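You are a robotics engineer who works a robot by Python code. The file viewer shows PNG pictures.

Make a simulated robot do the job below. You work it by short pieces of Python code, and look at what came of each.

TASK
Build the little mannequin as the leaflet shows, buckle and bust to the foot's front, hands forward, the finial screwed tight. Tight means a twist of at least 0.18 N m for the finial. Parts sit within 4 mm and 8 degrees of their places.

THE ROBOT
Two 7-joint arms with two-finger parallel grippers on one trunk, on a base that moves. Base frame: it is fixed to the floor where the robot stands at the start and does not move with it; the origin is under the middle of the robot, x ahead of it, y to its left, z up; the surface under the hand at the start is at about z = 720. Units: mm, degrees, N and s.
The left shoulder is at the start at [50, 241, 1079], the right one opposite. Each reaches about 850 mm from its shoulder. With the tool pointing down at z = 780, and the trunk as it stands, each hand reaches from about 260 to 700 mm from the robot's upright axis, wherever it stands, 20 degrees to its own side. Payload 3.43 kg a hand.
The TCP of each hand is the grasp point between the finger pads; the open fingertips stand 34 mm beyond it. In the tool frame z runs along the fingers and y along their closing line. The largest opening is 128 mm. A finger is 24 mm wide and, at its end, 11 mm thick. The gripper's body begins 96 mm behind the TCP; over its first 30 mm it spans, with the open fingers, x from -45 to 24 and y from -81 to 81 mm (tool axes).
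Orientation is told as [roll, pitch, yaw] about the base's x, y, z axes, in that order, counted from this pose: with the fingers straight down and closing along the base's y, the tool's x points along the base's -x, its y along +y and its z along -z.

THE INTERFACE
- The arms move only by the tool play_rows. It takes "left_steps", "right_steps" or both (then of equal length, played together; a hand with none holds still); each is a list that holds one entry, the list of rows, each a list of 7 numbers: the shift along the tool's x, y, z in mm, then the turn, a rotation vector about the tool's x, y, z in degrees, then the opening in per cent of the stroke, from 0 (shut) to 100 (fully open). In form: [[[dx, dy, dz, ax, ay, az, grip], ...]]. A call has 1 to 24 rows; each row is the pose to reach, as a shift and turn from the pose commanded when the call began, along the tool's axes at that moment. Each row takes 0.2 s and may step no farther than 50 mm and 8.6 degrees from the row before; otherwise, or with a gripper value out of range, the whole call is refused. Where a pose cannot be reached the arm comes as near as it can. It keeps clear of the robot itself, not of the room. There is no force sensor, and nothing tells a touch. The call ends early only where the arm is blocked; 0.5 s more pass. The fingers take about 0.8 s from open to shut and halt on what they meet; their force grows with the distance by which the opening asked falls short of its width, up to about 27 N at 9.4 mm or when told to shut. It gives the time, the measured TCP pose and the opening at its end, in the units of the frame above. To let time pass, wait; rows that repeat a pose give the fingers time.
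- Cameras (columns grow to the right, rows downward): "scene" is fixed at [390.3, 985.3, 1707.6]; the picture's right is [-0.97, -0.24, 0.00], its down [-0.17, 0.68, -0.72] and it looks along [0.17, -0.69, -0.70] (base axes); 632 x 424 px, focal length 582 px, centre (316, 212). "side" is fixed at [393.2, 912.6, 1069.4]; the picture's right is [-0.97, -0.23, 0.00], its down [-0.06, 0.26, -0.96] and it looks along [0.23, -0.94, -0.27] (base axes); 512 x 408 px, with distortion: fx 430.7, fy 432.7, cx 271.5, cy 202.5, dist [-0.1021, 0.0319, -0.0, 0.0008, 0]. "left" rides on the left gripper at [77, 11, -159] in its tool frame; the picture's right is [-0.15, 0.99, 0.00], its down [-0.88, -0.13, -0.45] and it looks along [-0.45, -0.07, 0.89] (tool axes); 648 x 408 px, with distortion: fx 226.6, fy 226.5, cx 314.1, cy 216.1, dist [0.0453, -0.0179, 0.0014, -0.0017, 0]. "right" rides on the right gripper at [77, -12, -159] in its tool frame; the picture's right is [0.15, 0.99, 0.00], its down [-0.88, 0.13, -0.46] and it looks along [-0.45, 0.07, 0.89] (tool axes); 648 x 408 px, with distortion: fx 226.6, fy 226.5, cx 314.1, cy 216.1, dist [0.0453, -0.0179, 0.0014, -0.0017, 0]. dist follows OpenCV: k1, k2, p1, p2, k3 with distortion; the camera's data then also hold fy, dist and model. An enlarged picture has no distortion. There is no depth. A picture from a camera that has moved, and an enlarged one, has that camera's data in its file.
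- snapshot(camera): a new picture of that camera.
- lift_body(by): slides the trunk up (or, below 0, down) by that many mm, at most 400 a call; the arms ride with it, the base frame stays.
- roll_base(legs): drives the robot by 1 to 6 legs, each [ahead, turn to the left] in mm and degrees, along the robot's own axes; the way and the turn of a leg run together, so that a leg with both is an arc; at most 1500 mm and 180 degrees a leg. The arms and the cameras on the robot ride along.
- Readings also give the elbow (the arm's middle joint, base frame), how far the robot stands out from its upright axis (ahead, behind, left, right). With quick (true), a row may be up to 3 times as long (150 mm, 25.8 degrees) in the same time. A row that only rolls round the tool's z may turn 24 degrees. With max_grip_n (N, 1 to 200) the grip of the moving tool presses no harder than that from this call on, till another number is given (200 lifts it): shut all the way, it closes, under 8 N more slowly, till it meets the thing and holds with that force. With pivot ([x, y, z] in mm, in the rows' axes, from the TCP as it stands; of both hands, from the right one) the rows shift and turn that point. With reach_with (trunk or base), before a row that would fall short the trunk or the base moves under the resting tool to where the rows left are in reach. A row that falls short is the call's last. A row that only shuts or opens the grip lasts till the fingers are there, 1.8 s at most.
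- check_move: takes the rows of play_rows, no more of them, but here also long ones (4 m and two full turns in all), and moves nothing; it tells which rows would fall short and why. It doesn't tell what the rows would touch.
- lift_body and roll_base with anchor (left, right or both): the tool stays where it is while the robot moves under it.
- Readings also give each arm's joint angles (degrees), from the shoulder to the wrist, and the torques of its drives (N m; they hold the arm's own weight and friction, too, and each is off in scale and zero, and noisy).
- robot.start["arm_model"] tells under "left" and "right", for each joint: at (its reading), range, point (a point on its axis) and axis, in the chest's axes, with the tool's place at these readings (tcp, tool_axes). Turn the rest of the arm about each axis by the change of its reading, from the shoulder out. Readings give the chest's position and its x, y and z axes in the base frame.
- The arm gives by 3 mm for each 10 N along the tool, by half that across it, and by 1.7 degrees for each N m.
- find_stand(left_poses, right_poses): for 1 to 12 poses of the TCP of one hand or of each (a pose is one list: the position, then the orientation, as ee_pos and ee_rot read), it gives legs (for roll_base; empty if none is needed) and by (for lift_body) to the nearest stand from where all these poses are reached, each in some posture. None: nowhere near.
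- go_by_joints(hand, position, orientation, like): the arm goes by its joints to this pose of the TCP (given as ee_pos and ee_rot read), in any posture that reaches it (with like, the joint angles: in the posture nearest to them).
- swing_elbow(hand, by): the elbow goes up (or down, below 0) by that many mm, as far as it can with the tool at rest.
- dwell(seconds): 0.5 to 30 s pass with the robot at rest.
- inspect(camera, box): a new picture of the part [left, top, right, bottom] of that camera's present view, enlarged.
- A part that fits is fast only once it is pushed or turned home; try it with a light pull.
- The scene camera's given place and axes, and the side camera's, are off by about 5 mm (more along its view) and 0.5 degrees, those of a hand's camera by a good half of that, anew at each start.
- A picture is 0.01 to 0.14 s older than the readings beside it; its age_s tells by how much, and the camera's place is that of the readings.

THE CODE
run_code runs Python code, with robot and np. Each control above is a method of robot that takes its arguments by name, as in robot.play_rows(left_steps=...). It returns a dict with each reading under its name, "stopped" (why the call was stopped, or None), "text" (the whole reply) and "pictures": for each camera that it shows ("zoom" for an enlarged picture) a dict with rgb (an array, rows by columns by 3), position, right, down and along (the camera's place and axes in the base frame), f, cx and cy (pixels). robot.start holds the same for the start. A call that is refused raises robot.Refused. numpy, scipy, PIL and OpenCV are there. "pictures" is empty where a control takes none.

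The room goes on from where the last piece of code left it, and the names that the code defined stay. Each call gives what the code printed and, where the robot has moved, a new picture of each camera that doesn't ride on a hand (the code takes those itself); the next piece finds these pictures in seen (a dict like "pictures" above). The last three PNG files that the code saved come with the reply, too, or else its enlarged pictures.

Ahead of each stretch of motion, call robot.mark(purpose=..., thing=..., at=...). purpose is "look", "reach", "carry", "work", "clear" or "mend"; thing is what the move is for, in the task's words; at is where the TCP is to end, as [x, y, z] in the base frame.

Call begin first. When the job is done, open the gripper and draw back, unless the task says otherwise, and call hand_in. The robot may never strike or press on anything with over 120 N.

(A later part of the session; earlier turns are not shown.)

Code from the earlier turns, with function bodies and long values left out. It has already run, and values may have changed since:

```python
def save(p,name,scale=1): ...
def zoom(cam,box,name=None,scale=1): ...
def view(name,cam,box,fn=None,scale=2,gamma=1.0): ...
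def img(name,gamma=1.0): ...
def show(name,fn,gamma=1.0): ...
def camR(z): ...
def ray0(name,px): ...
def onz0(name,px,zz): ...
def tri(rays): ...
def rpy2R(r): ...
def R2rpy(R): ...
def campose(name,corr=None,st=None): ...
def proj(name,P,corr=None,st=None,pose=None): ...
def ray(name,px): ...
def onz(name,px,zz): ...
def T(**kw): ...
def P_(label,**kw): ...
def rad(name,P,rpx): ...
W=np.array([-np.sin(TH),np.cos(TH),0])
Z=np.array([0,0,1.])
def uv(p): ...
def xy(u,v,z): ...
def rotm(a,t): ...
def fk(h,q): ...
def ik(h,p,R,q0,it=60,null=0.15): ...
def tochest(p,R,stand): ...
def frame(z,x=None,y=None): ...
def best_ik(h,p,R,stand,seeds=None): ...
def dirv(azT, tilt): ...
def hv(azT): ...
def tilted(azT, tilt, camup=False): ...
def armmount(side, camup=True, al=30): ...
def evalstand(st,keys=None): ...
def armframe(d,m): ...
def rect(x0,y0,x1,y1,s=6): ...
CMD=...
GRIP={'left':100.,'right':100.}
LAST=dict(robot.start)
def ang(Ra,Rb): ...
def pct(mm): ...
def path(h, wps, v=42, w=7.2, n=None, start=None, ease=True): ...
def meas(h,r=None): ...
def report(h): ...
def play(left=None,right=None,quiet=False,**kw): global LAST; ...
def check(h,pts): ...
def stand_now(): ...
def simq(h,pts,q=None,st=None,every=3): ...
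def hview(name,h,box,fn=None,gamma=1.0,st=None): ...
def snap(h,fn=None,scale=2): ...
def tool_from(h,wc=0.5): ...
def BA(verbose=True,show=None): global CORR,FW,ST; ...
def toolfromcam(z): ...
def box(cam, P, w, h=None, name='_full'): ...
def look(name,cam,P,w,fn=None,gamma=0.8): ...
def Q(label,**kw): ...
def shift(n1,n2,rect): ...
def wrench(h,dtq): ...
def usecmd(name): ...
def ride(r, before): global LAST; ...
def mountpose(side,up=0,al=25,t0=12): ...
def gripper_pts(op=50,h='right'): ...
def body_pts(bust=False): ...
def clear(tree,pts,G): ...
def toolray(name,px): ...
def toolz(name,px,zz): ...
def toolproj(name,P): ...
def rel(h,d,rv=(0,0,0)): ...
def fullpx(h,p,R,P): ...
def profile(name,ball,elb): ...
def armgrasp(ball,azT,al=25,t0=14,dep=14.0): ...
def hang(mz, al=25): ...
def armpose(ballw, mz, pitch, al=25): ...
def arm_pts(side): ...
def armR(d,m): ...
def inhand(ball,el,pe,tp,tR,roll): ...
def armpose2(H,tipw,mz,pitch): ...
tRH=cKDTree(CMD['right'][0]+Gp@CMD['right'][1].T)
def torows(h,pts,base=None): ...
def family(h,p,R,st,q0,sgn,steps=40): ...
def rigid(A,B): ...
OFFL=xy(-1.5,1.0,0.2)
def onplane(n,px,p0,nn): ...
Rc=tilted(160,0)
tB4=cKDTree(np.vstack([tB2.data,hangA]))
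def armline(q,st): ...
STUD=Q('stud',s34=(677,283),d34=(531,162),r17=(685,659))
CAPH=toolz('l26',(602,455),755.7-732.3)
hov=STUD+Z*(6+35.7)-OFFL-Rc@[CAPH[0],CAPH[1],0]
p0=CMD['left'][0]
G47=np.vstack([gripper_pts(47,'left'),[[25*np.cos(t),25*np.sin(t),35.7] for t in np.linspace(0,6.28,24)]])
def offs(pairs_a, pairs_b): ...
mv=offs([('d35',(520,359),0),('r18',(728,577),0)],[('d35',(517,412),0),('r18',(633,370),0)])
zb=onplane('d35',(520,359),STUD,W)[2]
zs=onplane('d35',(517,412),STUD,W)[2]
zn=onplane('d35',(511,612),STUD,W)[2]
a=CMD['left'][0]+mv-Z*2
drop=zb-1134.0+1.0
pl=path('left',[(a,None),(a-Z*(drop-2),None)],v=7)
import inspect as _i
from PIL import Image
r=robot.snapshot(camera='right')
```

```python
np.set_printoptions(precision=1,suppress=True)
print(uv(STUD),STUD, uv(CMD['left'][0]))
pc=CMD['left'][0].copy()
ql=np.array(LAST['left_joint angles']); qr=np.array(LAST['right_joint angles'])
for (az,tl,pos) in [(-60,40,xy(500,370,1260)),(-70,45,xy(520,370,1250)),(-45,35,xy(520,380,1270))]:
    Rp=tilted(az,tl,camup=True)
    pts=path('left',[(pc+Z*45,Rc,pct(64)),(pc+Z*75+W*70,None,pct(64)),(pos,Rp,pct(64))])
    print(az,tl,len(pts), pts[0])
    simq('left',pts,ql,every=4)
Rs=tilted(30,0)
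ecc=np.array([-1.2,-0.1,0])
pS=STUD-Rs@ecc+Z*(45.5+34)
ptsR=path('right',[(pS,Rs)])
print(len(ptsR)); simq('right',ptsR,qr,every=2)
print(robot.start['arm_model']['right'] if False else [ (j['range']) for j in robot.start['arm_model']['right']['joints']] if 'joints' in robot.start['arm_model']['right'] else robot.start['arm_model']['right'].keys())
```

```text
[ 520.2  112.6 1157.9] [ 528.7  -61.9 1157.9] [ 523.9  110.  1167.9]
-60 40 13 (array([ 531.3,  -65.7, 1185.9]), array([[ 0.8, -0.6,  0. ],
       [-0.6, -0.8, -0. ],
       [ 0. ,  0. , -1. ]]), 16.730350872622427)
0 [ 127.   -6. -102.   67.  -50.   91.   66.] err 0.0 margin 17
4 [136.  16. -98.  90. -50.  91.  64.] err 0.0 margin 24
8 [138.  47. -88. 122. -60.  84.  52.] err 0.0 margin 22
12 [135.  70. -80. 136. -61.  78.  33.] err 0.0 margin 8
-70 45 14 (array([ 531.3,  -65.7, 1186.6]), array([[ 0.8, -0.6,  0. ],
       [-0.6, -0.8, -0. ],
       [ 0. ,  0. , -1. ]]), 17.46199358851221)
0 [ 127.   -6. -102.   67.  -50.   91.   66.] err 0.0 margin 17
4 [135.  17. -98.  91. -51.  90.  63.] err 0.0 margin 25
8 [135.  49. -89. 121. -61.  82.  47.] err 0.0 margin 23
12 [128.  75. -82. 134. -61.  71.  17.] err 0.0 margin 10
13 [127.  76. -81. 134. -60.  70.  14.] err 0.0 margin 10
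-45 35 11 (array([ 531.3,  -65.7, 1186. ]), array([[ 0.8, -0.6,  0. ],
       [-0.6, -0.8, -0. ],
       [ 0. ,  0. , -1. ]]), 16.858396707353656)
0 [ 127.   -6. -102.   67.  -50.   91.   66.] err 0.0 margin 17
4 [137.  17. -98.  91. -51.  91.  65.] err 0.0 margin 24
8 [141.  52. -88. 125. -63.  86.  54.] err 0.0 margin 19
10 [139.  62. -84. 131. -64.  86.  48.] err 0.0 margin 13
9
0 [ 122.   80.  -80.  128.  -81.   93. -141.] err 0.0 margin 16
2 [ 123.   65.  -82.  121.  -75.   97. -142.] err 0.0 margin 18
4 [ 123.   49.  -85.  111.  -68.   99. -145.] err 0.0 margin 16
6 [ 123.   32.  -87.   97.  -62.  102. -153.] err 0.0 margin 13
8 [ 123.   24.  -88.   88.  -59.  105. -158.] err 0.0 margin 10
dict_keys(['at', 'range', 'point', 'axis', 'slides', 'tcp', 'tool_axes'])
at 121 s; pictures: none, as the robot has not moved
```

```python
from scipy.spatial import cKDTree
Rp=tilted(-55,38,camup=True); Ppark=xy(520,345,1270)
g=pct(64)
GRIP_backup=dict(GRIP)
ptsL=path('left',[(pc+Z*45,Rc,g),(pc+Z*80+W*70,None,g),(Ppark,Rp,g)])
ptsL=[(p,R,g) for p,R,_ in ptsL]
ptsR=path('right',[(pS,Rs)],n=10)
hold=(CMD['right'][0].copy(),CMD['right'][1].copy(),0.0)
nR=len(ptsR); lead=5
ptsR2=[hold]*lead+ptsR
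ptsL2=ptsL+[ptsL[-1]]*(len(ptsR2)-len(ptsL))
GL=gripper_pts(64,'left'); GR=gripper_pts(29,'right')
for i,(a,b) in enumerate(zip(ptsL2,ptsR2)):
    A=a[0]+GL@a[1].T; B=b[0]+GR@b[1].T
    fin=b[0]+b[1]@np.array([-1.2,0,45.5])
    print(i,uv(a[0]),uv(b[0]),'grip-grip %.0f'%cKDTree(A).query(B)[0].min(),'R-man %.0f'%tB4.query(B)[0].min(),'fin',uv(fin))
print(GL.shape)
```

```text
0 [ 523.9  110.  1186.5] [ 430. -115. 1215.] grip-grip 99 R-man 139 fin [ 456.8 -118.8 1178.4]
1 [ 524.   113.5 1220.6] [ 430. -115. 1215.] grip-grip 102 R-man 139 fin [ 456.8 -118.8 1178.4]
2 [ 524.1  149.7 1239.6] [ 430. -115. 1215.] grip-grip 134 R-man 139 fin [ 456.8 -118.8 1178.4]
3 [ 523.9  187.  1249.3] [ 430. -115. 1215.] grip-grip 169 R-man 139 fin [ 456.8 -118.8 1178.4]
4 [ 523.5  215.9 1254.8] [ 430. -115. 1215.] grip-grip 199 R-man 139 fin [ 456.8 -118.8 1178.4]
5 [ 523.1  243.6 1259.4] [ 434.8 -102.7 1216.2] grip-grip 214 R-man 132 fin [ 460.5 -105.8 1178.8]
6 [ 522.7  269.4 1263.2] [ 444.   -79.4 1218.5] grip-grip 217 R-man 119 fin [ 467.5  -81.4 1179.6]
7 [ 522.2  293.  1266.2] [ 454.7  -52.1 1221.2] grip-grip 218 R-man 108 fin [ 475.4  -52.9 1180.7]
8 [ 521.6  313.8 1268.3] [ 465.4  -24.7 1223.9] grip-grip 219 R-man 104 fin [ 483.1  -24.6 1182. ]
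9 [ 520.9  331.3 1269.6] [ 476.2    2.7 1226.6] grip-grip 213 R-man 90 fin [ 490.7    3.4 1183.5]
10 [ 520.3  341.3 1270. ] [ 486.9   30.  1229.3] grip-grip 197 R-man 69 fin [ 498.1   31.1 1185.2]
11 [ 520.  345. 1270.] [ 497.7   57.4 1232. ] grip-grip 175 R-man 50 fin [ 505.5   58.6 1187.2]
12 [ 520.  345. 1270.] [ 508.4   84.8 1234.7] grip-grip 151 R-man 42 fin [ 512.8   85.8 1189.4]
13 [ 520.  345. 1270.] [ 515.9  103.9 1236.6] grip-grip 135 R-man 43 fin [ 518.   104.7 1191.2]
14 [ 520.  345. 1270.] [ 519.1  112.1 1237.4] grip-grip 128 R-man 45 fin [ 520.2  112.7 1191.9]
(7539, 3)
at 121 s; pictures: none, as the robot has not moved
```

```python
look('k0','side',STUD-Z*10,50)
robot.mark(purpose='clear',thing='cap',at=[float(x) for x in Ppark])
play(left=[(pc,Rc,g)])
play(left=ptsL2[:lead],right=ptsR2[:lead]) if False else None
robot.mark(purpose='carry',thing='finial',at=[float(x) for x in pS])
play(left=ptsL2,right=ptsR2)
look('k1','side',STUD+Z*15,60,'k1.png')
snap('right','rt.png')
snap('left','lf.png')
```

```text
left uv [ 522.9  111.3 1167.4] meas-cmd(uvz) [-1.   1.3 -0.5] rot [0.09, -0.03, -0.3] open 63.9 q [125.4, -5.3, -102.8, 70.8, -51.5, 88.3, 67.8] tq [12.89, 4.77, 4.86, -4.26, -0.1, -0.1, 0.06] elbow [602.7, 229.3, 1398.5]
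clock 122.1 chest [244.6, 246.3, 1225.8]
left uv [ 520.4  346.1 1270. ] meas-cmd(uvz) [0.4 1.1 0. ] rot [-0.08, -0.06, -0.1] open 63.9 q [137.6, 60.9, -85.2, 130.5, -64.3, 77.6, 39.0] tq [6.79, -2.89, 3.87, -5.39, -0.47, -0.55, -0.01] elbow [668.4, 560.0, 1354.7]
right uv [ 517.   113.3 1238.9] meas-cmd(uvz) [-2.2  1.1  1.5] rot [-0.07, -0.27, 0.1] open 28.8 q [120.9, 24.2, -84.8, 89.9, -60.9, 106.7, -155.2] tq [9.05, 0.51, 7.71, -2.15, -0.16, -0.13, -0.03] elbow [284.5, -211.7, 1377.8]
clock 125.6 chest [244.5, 245.4, 1228.1]
at 126 s; pictures: scene, side, k1.png, rt.png, lf.png
```

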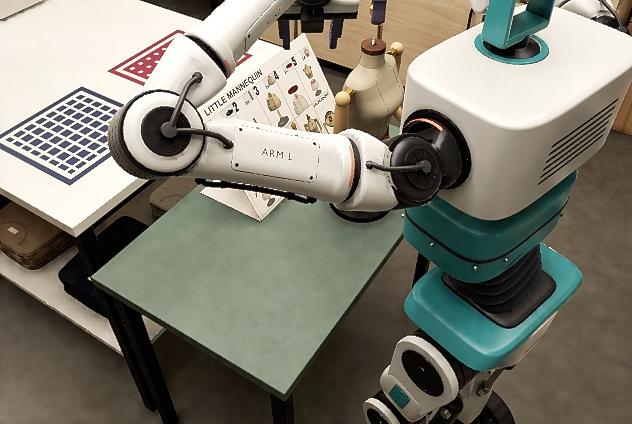

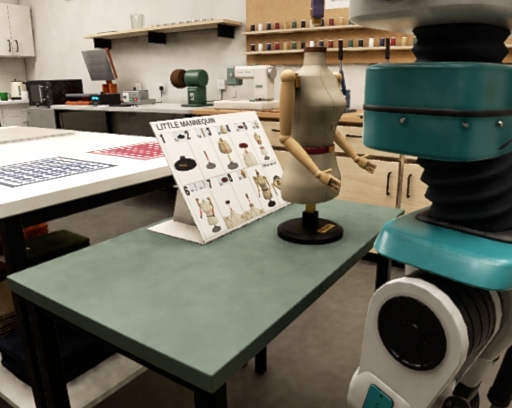

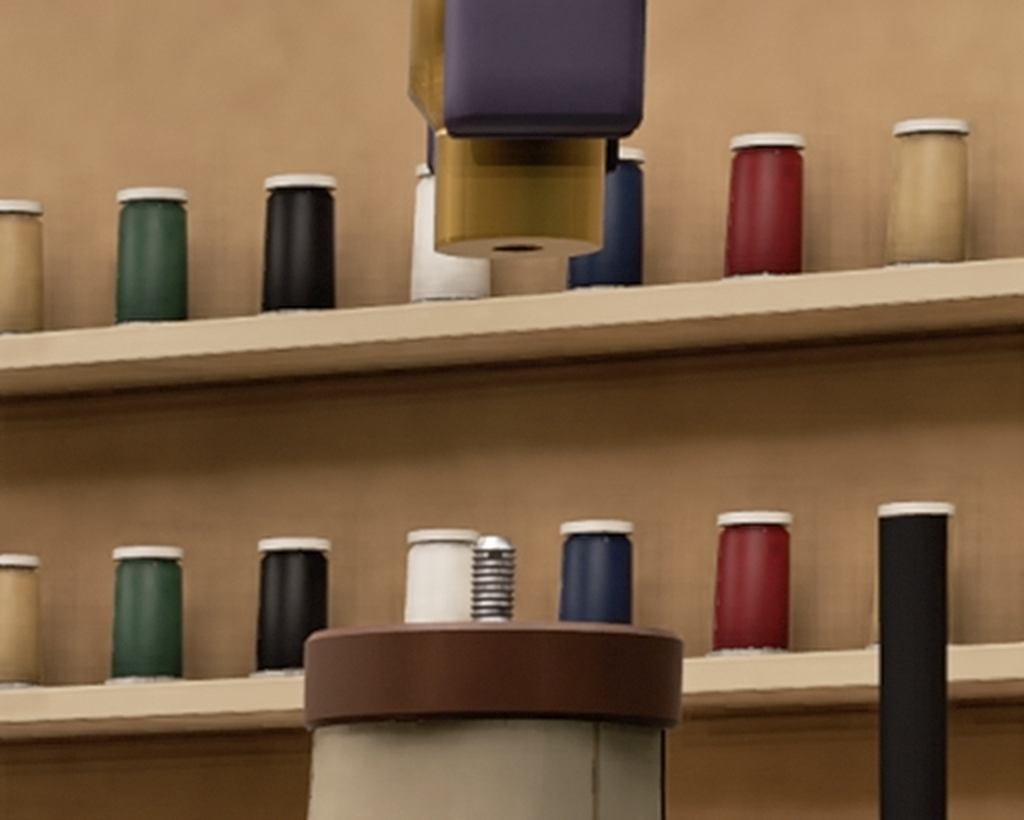

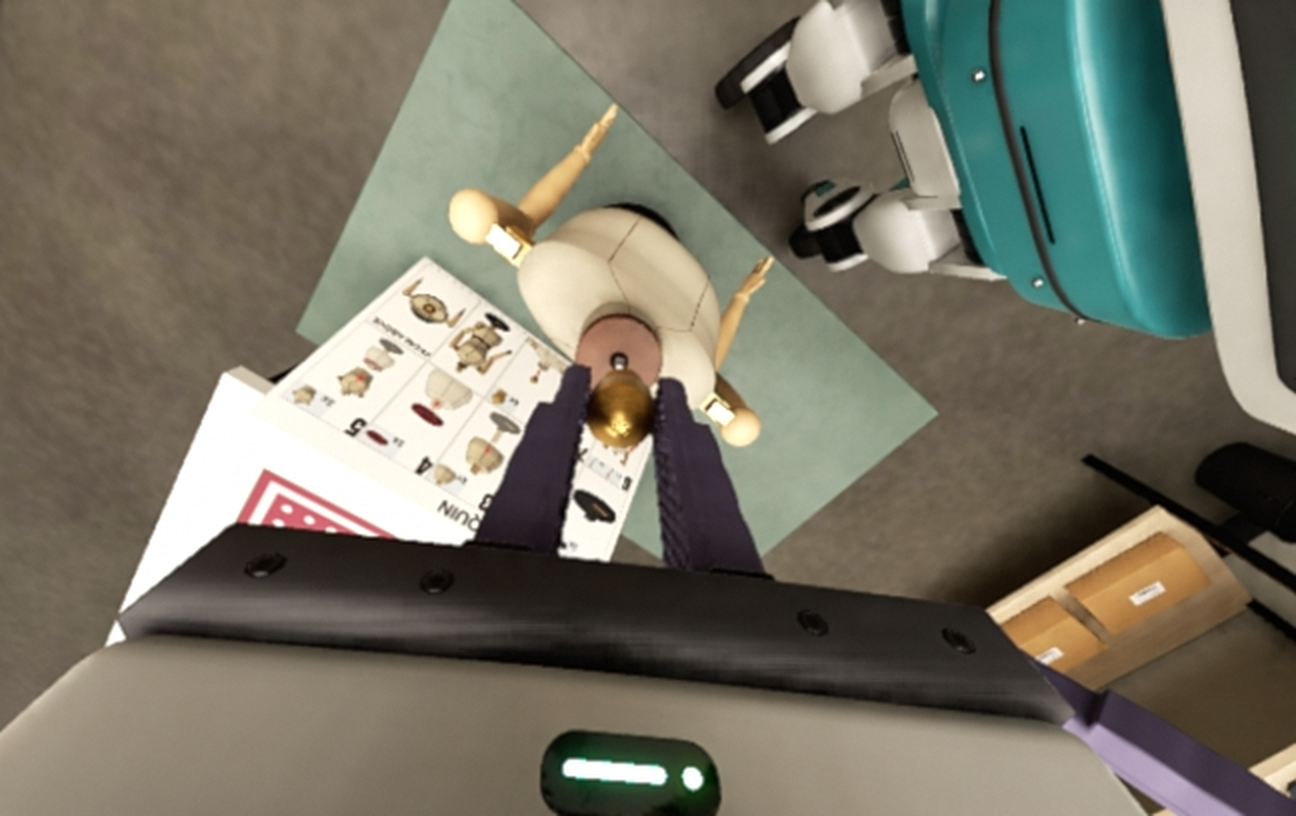

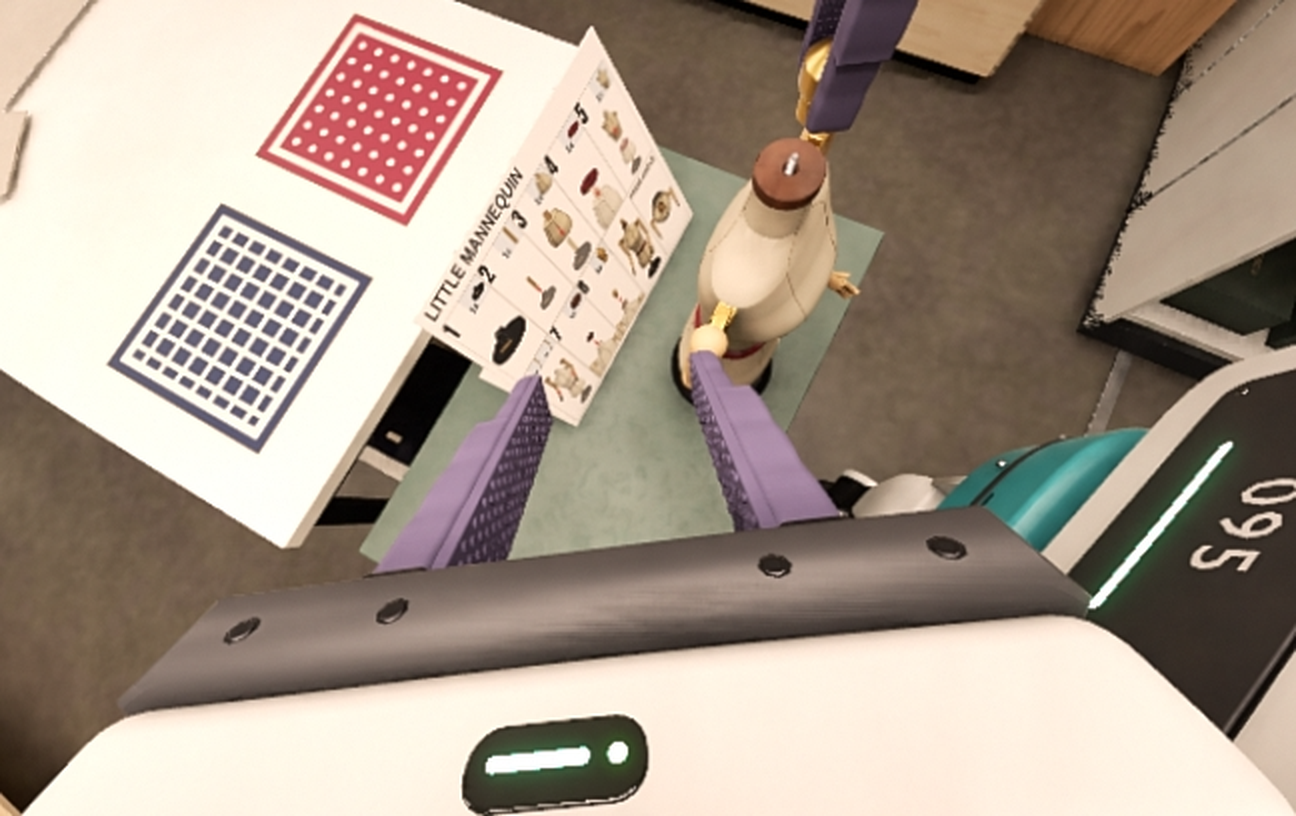

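```python
hview('k2','right',[280,150,340,230],'k2.png')
look('k3','left',STUD+Z*20,55,'k3.png')
look('k4','scene',STUD+Z*20,55,'k4.png')
print(shift('k0','k0',(0,0,100,100)) if False else '')
```

```text
at 126 s; pictures: k2.png, k3.png, k4.png
```

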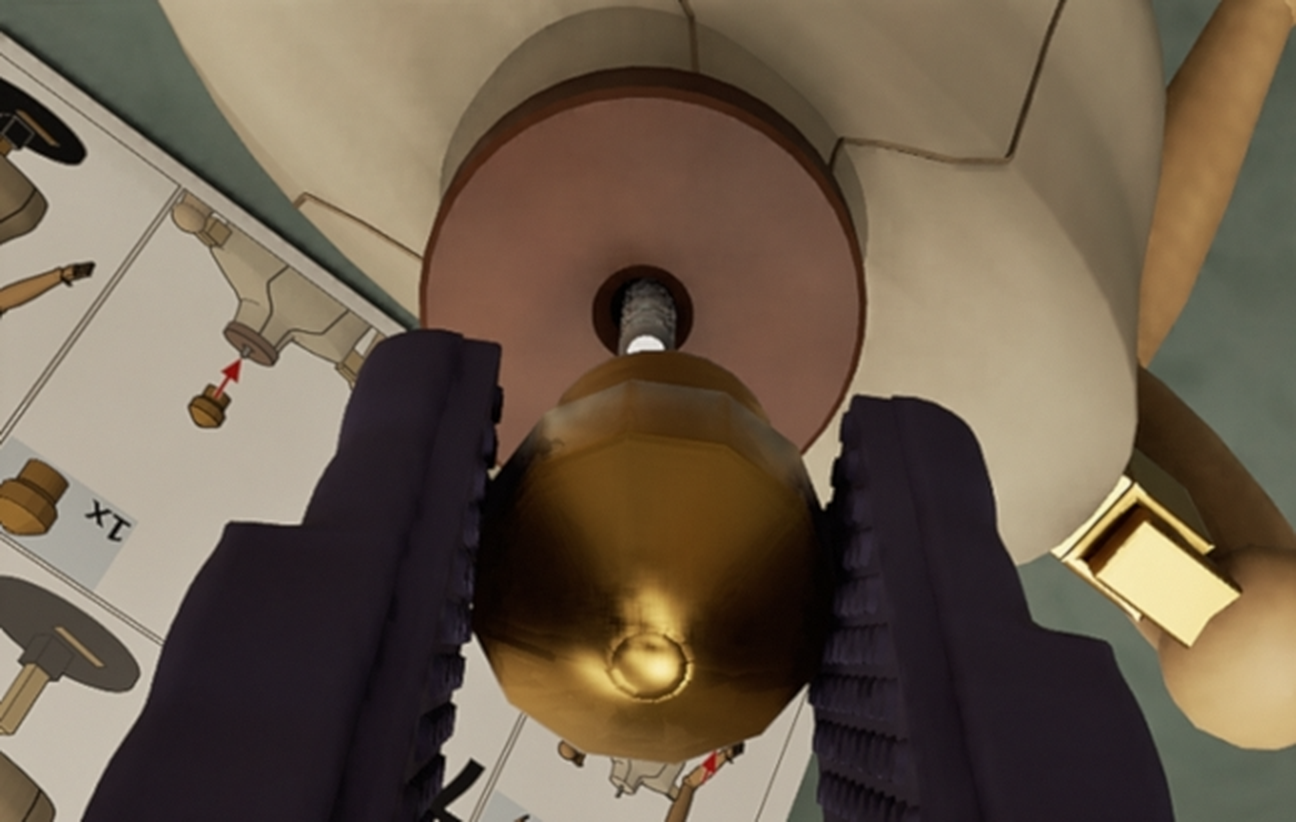

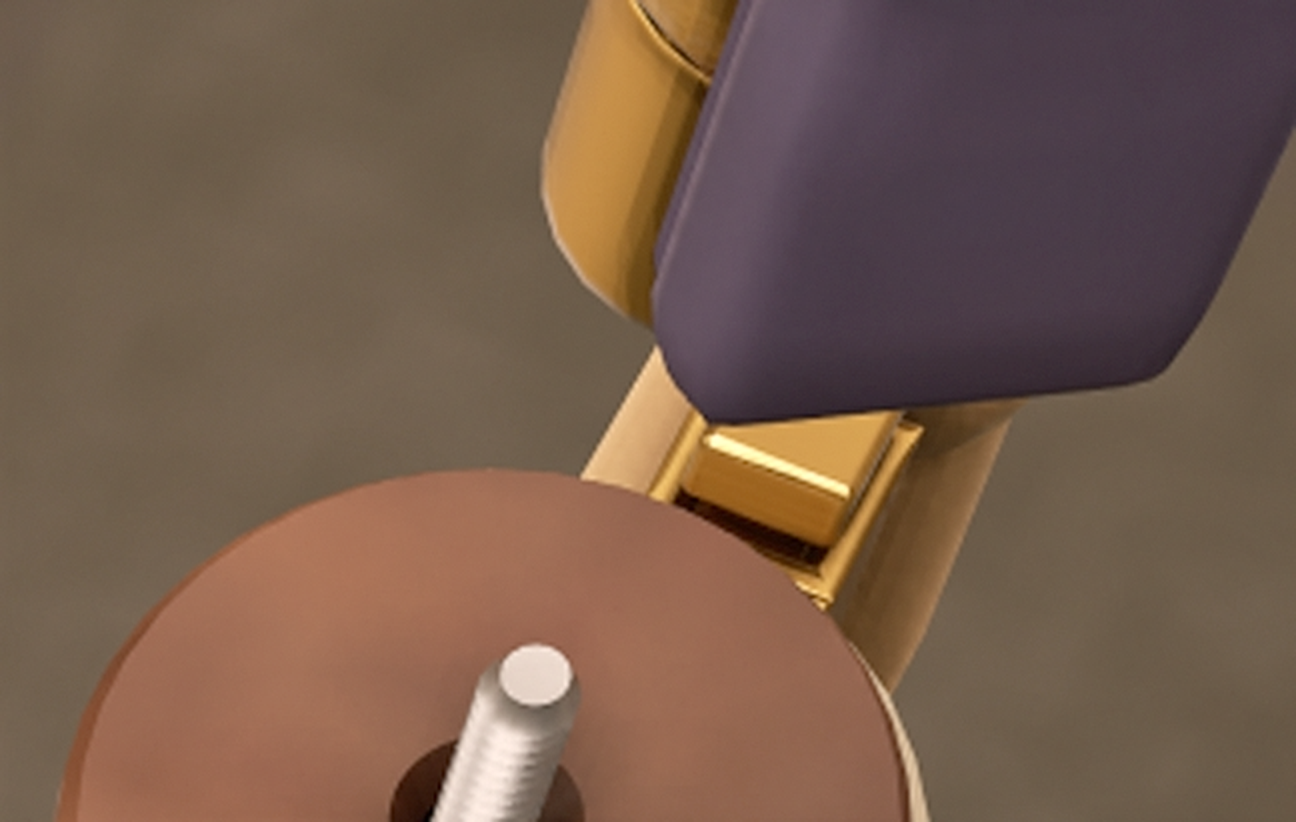

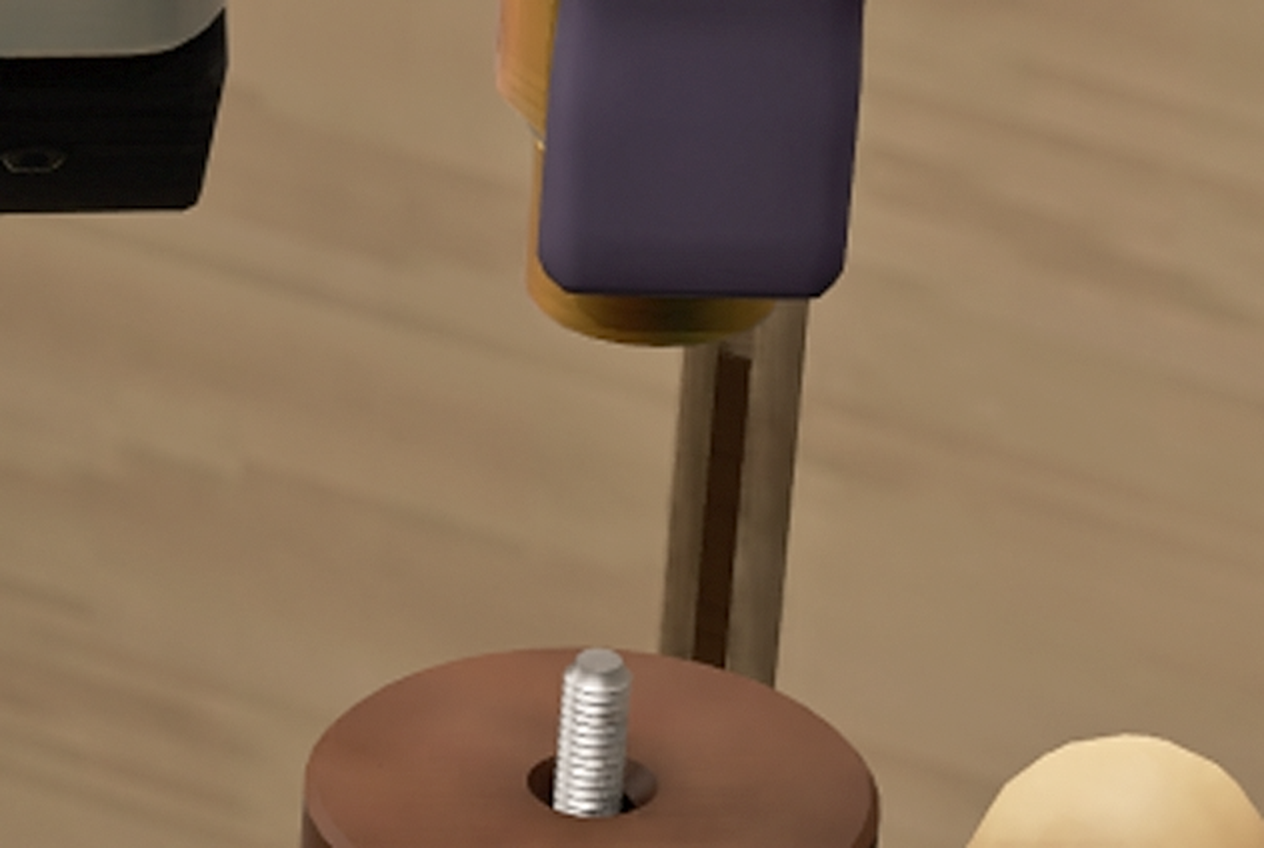

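```python
np.set_printoptions(precision=2,suppress=True)
nrm=hv(-63)
a=onplane('k1',(519,247),STUD,nrm); b=onplane('k1',(493,538),STUD,nrm)
print('side: fin',uv(a),'stud',uv(b),'d',uv(b)-uv(a), 'along az27',(b-a)@hv(27))
gap=a[2]-b[2]
a2=onplane('k4',(652,290),STUD,nrm); b2=onplane('k4',(599,662),STUD,nrm)
print('scene: d',uv(b2)-uv(a2), 'along az27',(b2-a2)@hv(27))
for zz in (45.5+gap,):
    print('stud in tool',toolz('k2',(645,349),zz))
print('cap hole centre',toolz('k2',(642,311),45.5+gap+12))
print('fin top',toolz('k2',(650,665),3))
print('head L/R',toolz('k2',(473,590),19),toolz('k2',(831,560),19))
# shank bottom arc
arc=np.array([toolz('k2',p,45.5)[:2] for p in [(559,402),(580,377),(610,359),(655,350),(700,360),(735,381),(757,407),(768,428)]])
A=np.c_[2*arc,np.ones(len(arc))]; s=np.linalg.lstsq(A,(arc**2).sum(1),rcond=None)[0]
print('shank centre',s[:2],'r',np.sqrt(s[2]+s[0]**2+s[1]**2))
print('tool x,y in uv',uv(Rs[:,0])-uv(np.zeros(3)),uv(Rs[:,1])-uv(np.zeros(3)))
print('left cam stud',uv(onz('k3',(536,675),1158)))
```

```text
side: fin [ 518.62  111.82 1193.83] stud [ 520.89  112.98 1158.23] d [  2.27   1.16 -35.6 ] along az27 2.5462993788525603
scene: d [  1.89   0.96 -34.08] along az27 2.123274907067903
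stud in tool [-3.11 -1.72 81.1 ]
cap hole centre [-2.9  -2.31 93.1 ]
fin top [-1.34 -0.12  3.  ]
head L/R [ -4.64 -14.76  19.  ] [ 2.46 14.14 19.  ]
shank centre [-1.5 -0.2] r 10.706042683218334
tool x,y in uv [-0.87 -0.5   0.  ] [-0.5   0.87  0.  ]
left cam stud [ 521.22  111.95 1158.  ]
at 126 s; pictures: none, as the robot has not moved
```

```python
p1=CMD['right'][0]+hv(27)*2.2+Rs[:,1]*(-1.5)-Z*33.3
robot.mark(purpose='carry',thing='finial',at=[float(x) for x in p1-Z*14])
play(right=path('right',[(p1,Rs)],n=3))
look('k5','side',STUD+Z*3,45,'k5.png')
hview('k6','right',[280,150,340,230],'k6.png')
look('k7','scene',STUD+Z*3,45,'k7.png')
```

```text
right uv [ 521.83  112.71 1204.9 ] meas-cmd(uvz) [-0.03  0.88  0.77] rot [-0.07, -0.27, -0.0] open 28.8 q [118.8, 25.4, -87.3, 93.5, -62.8, 102.6, -154.7] tq [9.38, 0.69, 7.81, -2.12, -0.1, -0.09, -0.07] elbow [288.5, -219.0, 1366.5]
clock 126.6 chest [243.5, 244.8, 1225.7]
at 127 s; pictures: scene, side, k5.png, k6.png, k7.png
```

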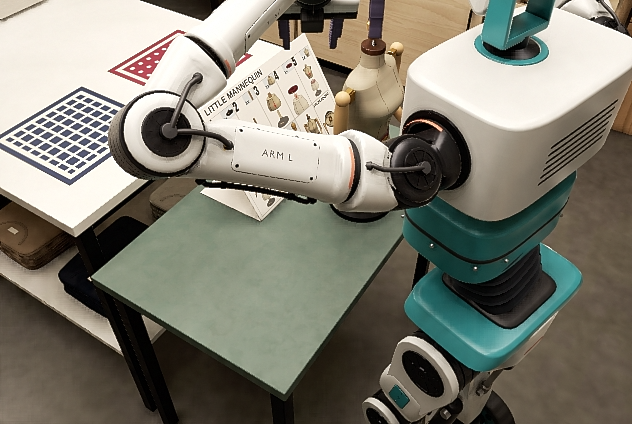

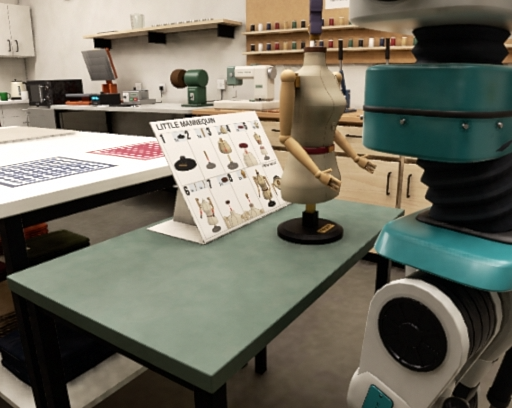

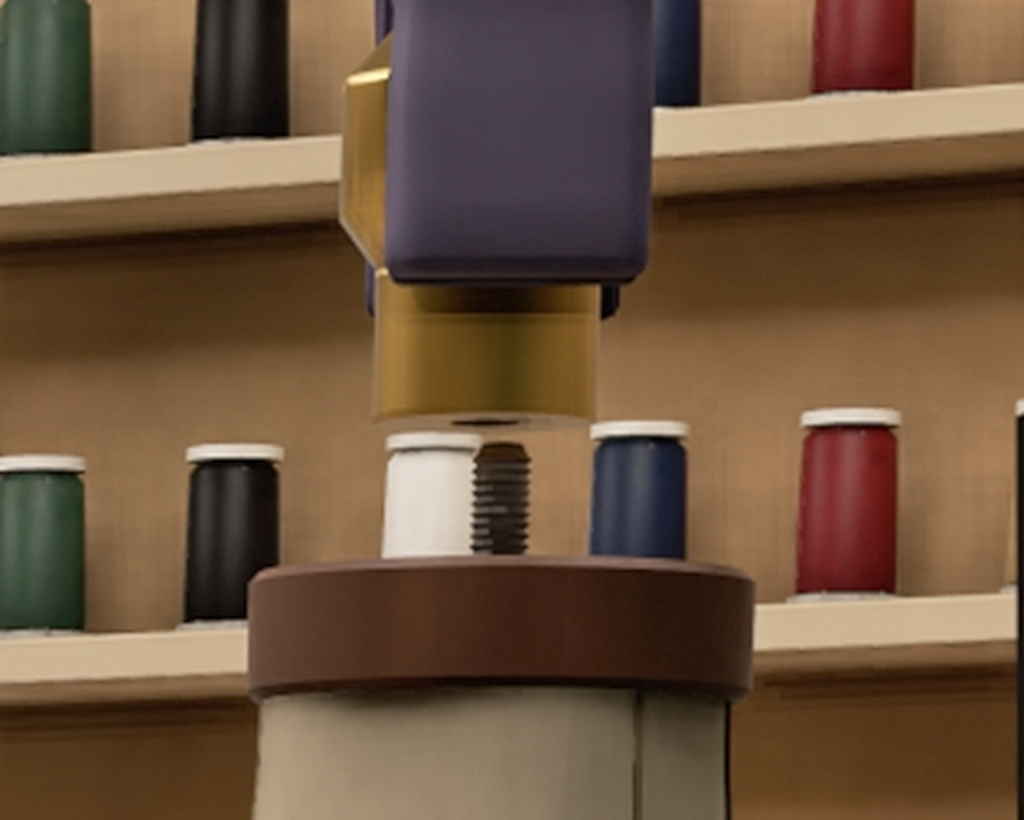

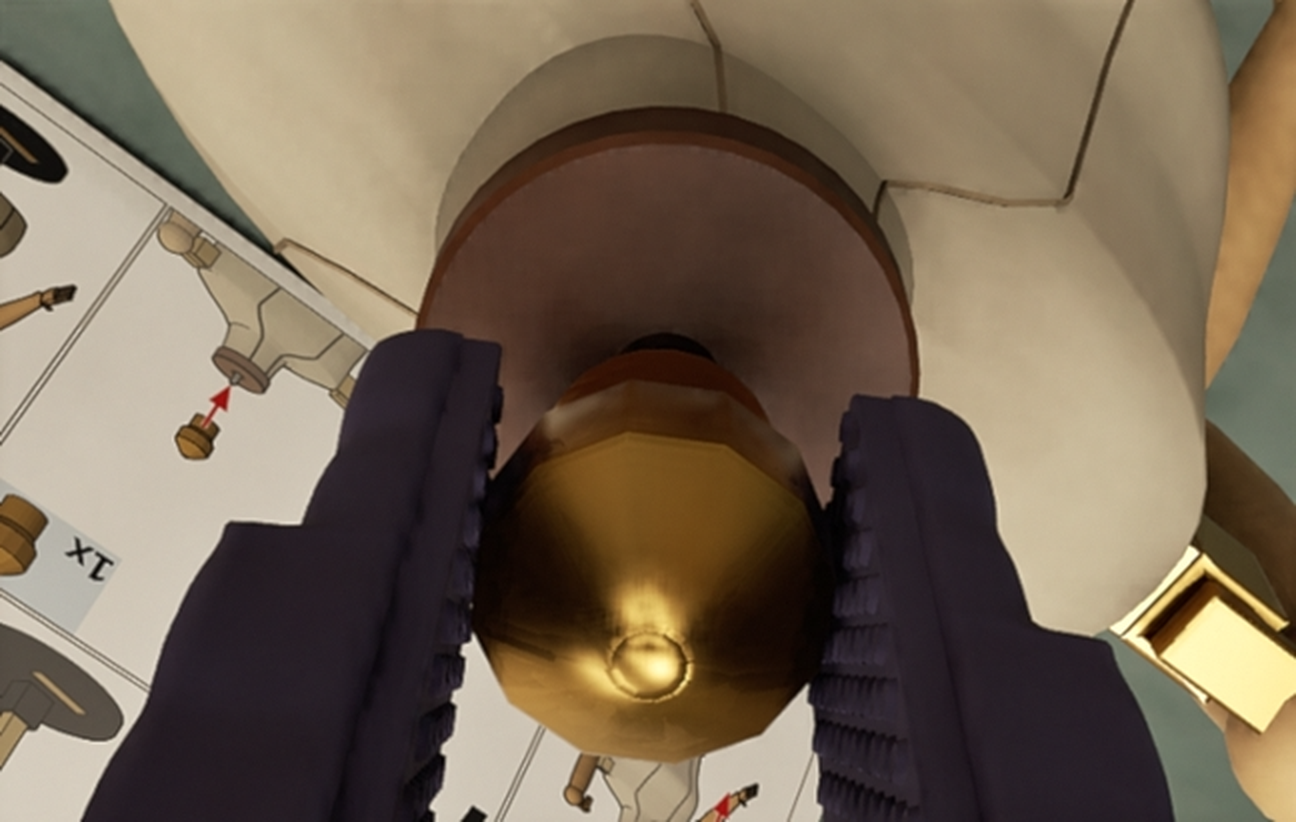

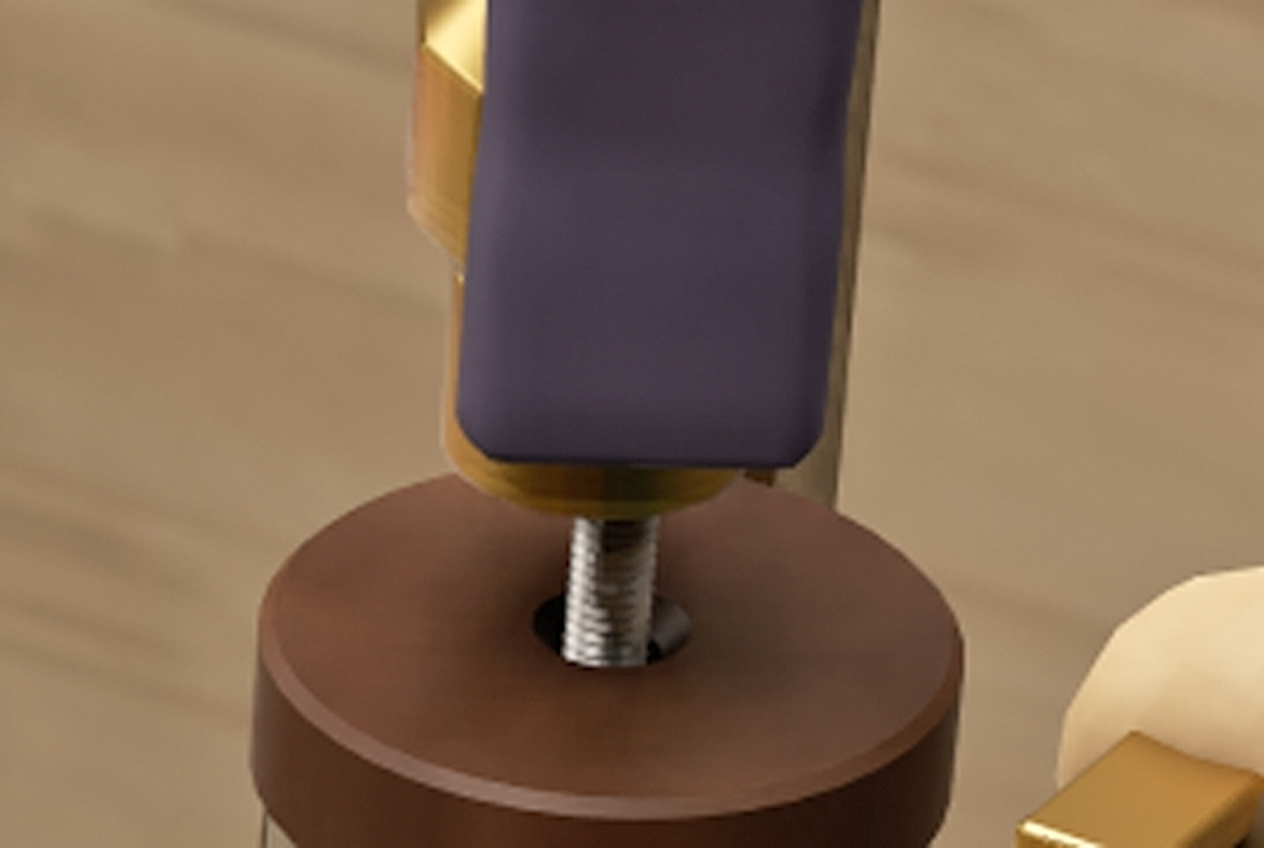

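```python
def circ(name,pxs,zz):
    arc=np.array([toolz(name,p,zz)[:2] for p in pxs])
    A=np.c_[2*arc,np.ones(len(arc))]; s=np.linalg.lstsq(A,(arc**2).sum(1),rcond=None)[0]
    r=np.sqrt(s[2]+s[0]**2+s[1]**2)
    return s[:2],r,np.linalg.norm(arc-s[:2],axis=1)-r
a=onplane('k5',(485,422),STUD,nrm); b=onplane('k5',(502,443),STUD,nrm)
print('side d',uv(b)-uv(a),(b-a)@hv(27))
print('k6 cap',circ('k6',[(428,325),(450,262),(500,201),(570,159),(660,143),(750,159),(830,207),(882,274),(908,370)],45.5+2+12))
print('k2 cap',circ('k2',[(427,305),(440,232),(485,163),(560,112),(640,97),(720,112),(795,163),(843,235),(858,320),(835,400)],93.1))
```

```text
side d [-1.52 -0.78 -1.96] -1.7091828862825917
k6 cap (array([ 1.02, -0.02]), np.float64(23.71760543195659), array([-0.16,  0.06,  0.1 ,  0.11, -0.02, -0.08, -0.08, -0.05,  0.12]))
k2 cap (array([-3.24, -2.25]), np.float64(23.96773652944975), array([-0.03, -0.01, -0.08,  0.08,  0.1 ,  0.07, -0.18, -0.1 ,  0.1 ,  0.04]))
at 127 s; pictures: none, as the robot has not moved
```

```python
p2=CMD['right'][0]-hv(27)*1.8+Rs[:,1]*0.6
play(right=[(p2-Z*0.5,Rs,0.0),(p2-Z*2,Rs,0.0),(p2-Z*4.5,Rs,0.0),(p2-Z*7,Rs,0.0)])
look('k8','side',STUD+Z*3,45,'k8.png')
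hview('k9','right',[280,150,340,230],'k9.png')
look('k10','scene',STUD+Z*3,45,'k10.png')
```

```text
right uv [ 519.12  111.67 1198.6 ] meas-cmd(uvz) [-0.83  0.14  1.47] rot [-0.07, -0.27, -0.0] open 28.8 q [118.3, 26.1, -87.4, 94.9, -63.2, 102.1, -154.2] tq [9.11, 0.48, 7.82, -2.12, -0.14, -0.11, -0.09] elbow [281.9, -220.2, 1359.5]
clock 127.9 chest [243.5, 244.9, 1225.7]
at 128 s; pictures: scene, side, k8.png, k9.png, k10.png
```

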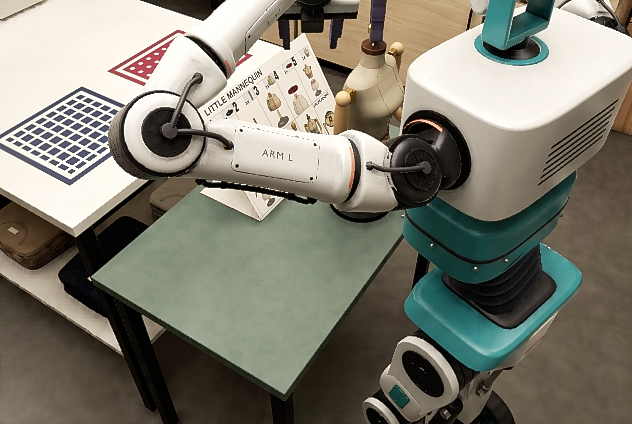

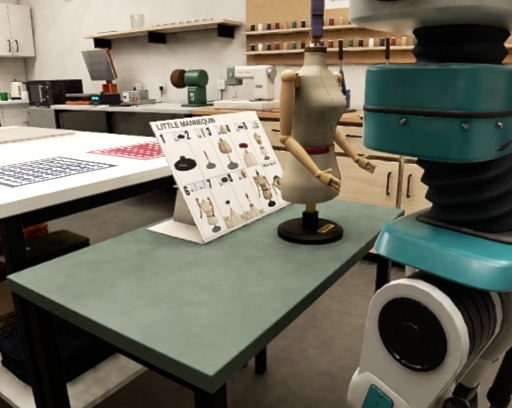

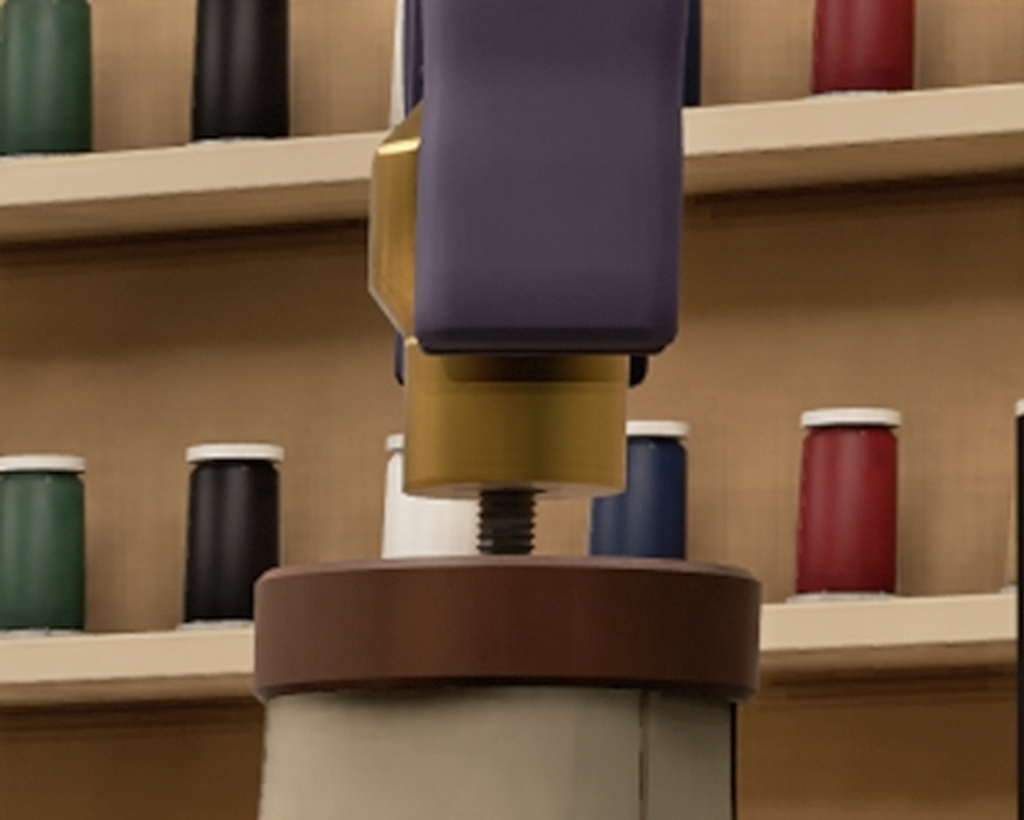

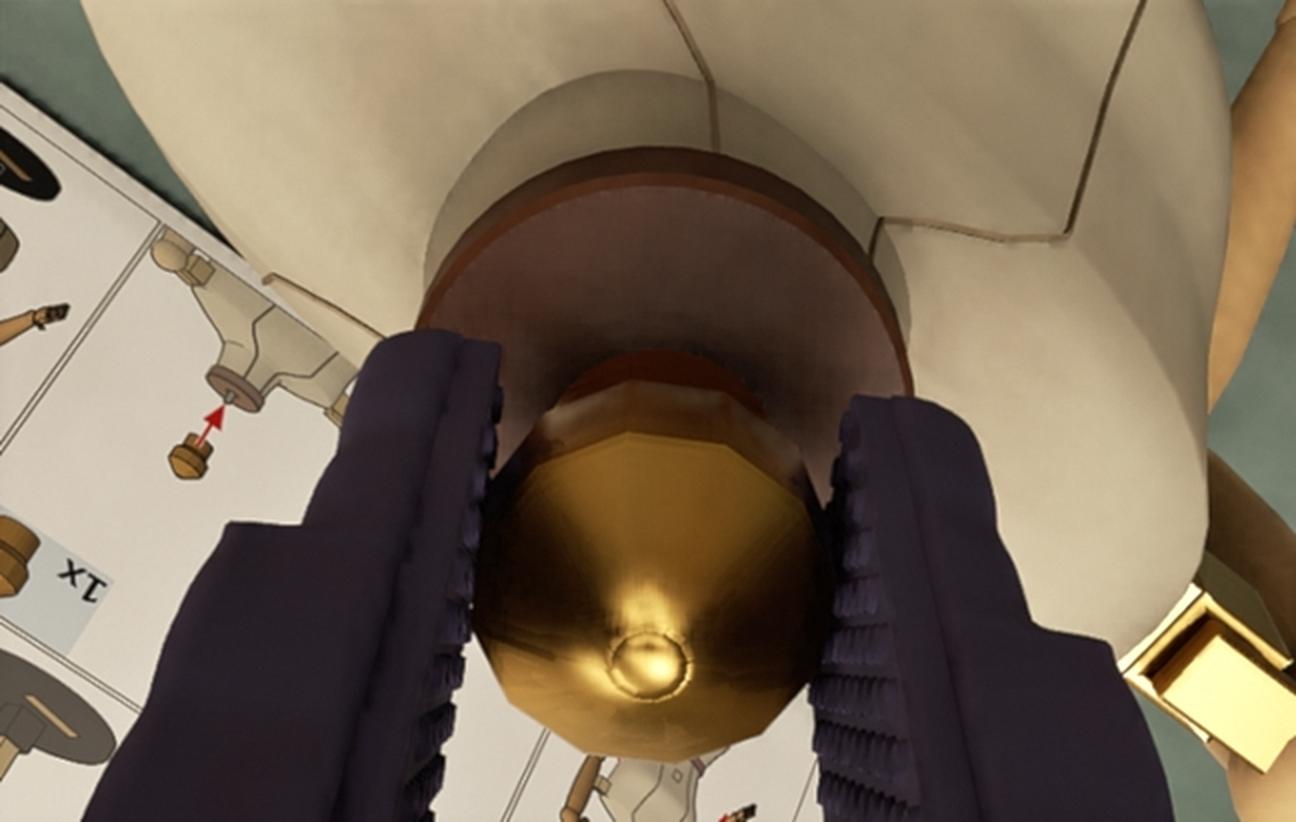

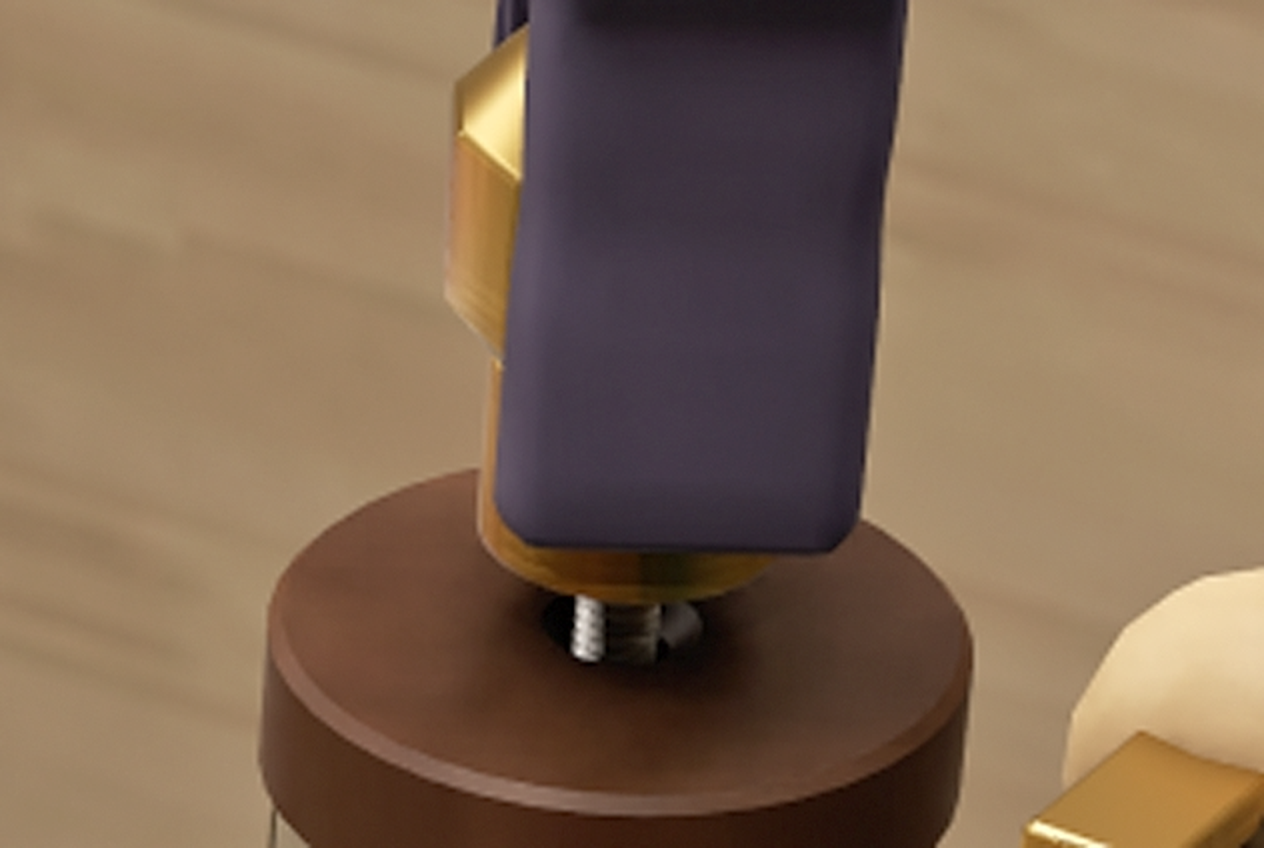

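```python
p3=CMD['right'][0]+hv(27)*1.0
play(right=[(p3-Z*2.5,Rs,0.0),(p3-Z*5,Rs,0.0)])
look('k11','side',STUD+Z*3,45,'k11.png')
hview('k12','right',[280,150,340,230],'k12.png')
print('finger shift',shift('k8','k11',(400,380,640,500)) ,'cap shift',shift('k8','k11',(240,560,780,720)))
```

```text
right uv [ 520.66  112.73 1193.4 ] meas-cmd(uvz) [-0.18  0.74  1.27] rot [-0.16, -0.32, -0.0] open 28.8 q [117.8, 26.0, -87.6, 95.3, -63.6, 101.6, -153.9] tq [9.12, 0.01, 7.67, -2.29, 0.01, -0.03, -0.1] elbow [283.3, -221.5, 1363.3]
clock 128.8 chest [243.4, 244.9, 1225.7]
finger shift [-15.58, 50.37, 0.75] cap shift [-5.58, 0.06, 0.99]
at 129 s; pictures: scene, side, k11.png, k12.png
```

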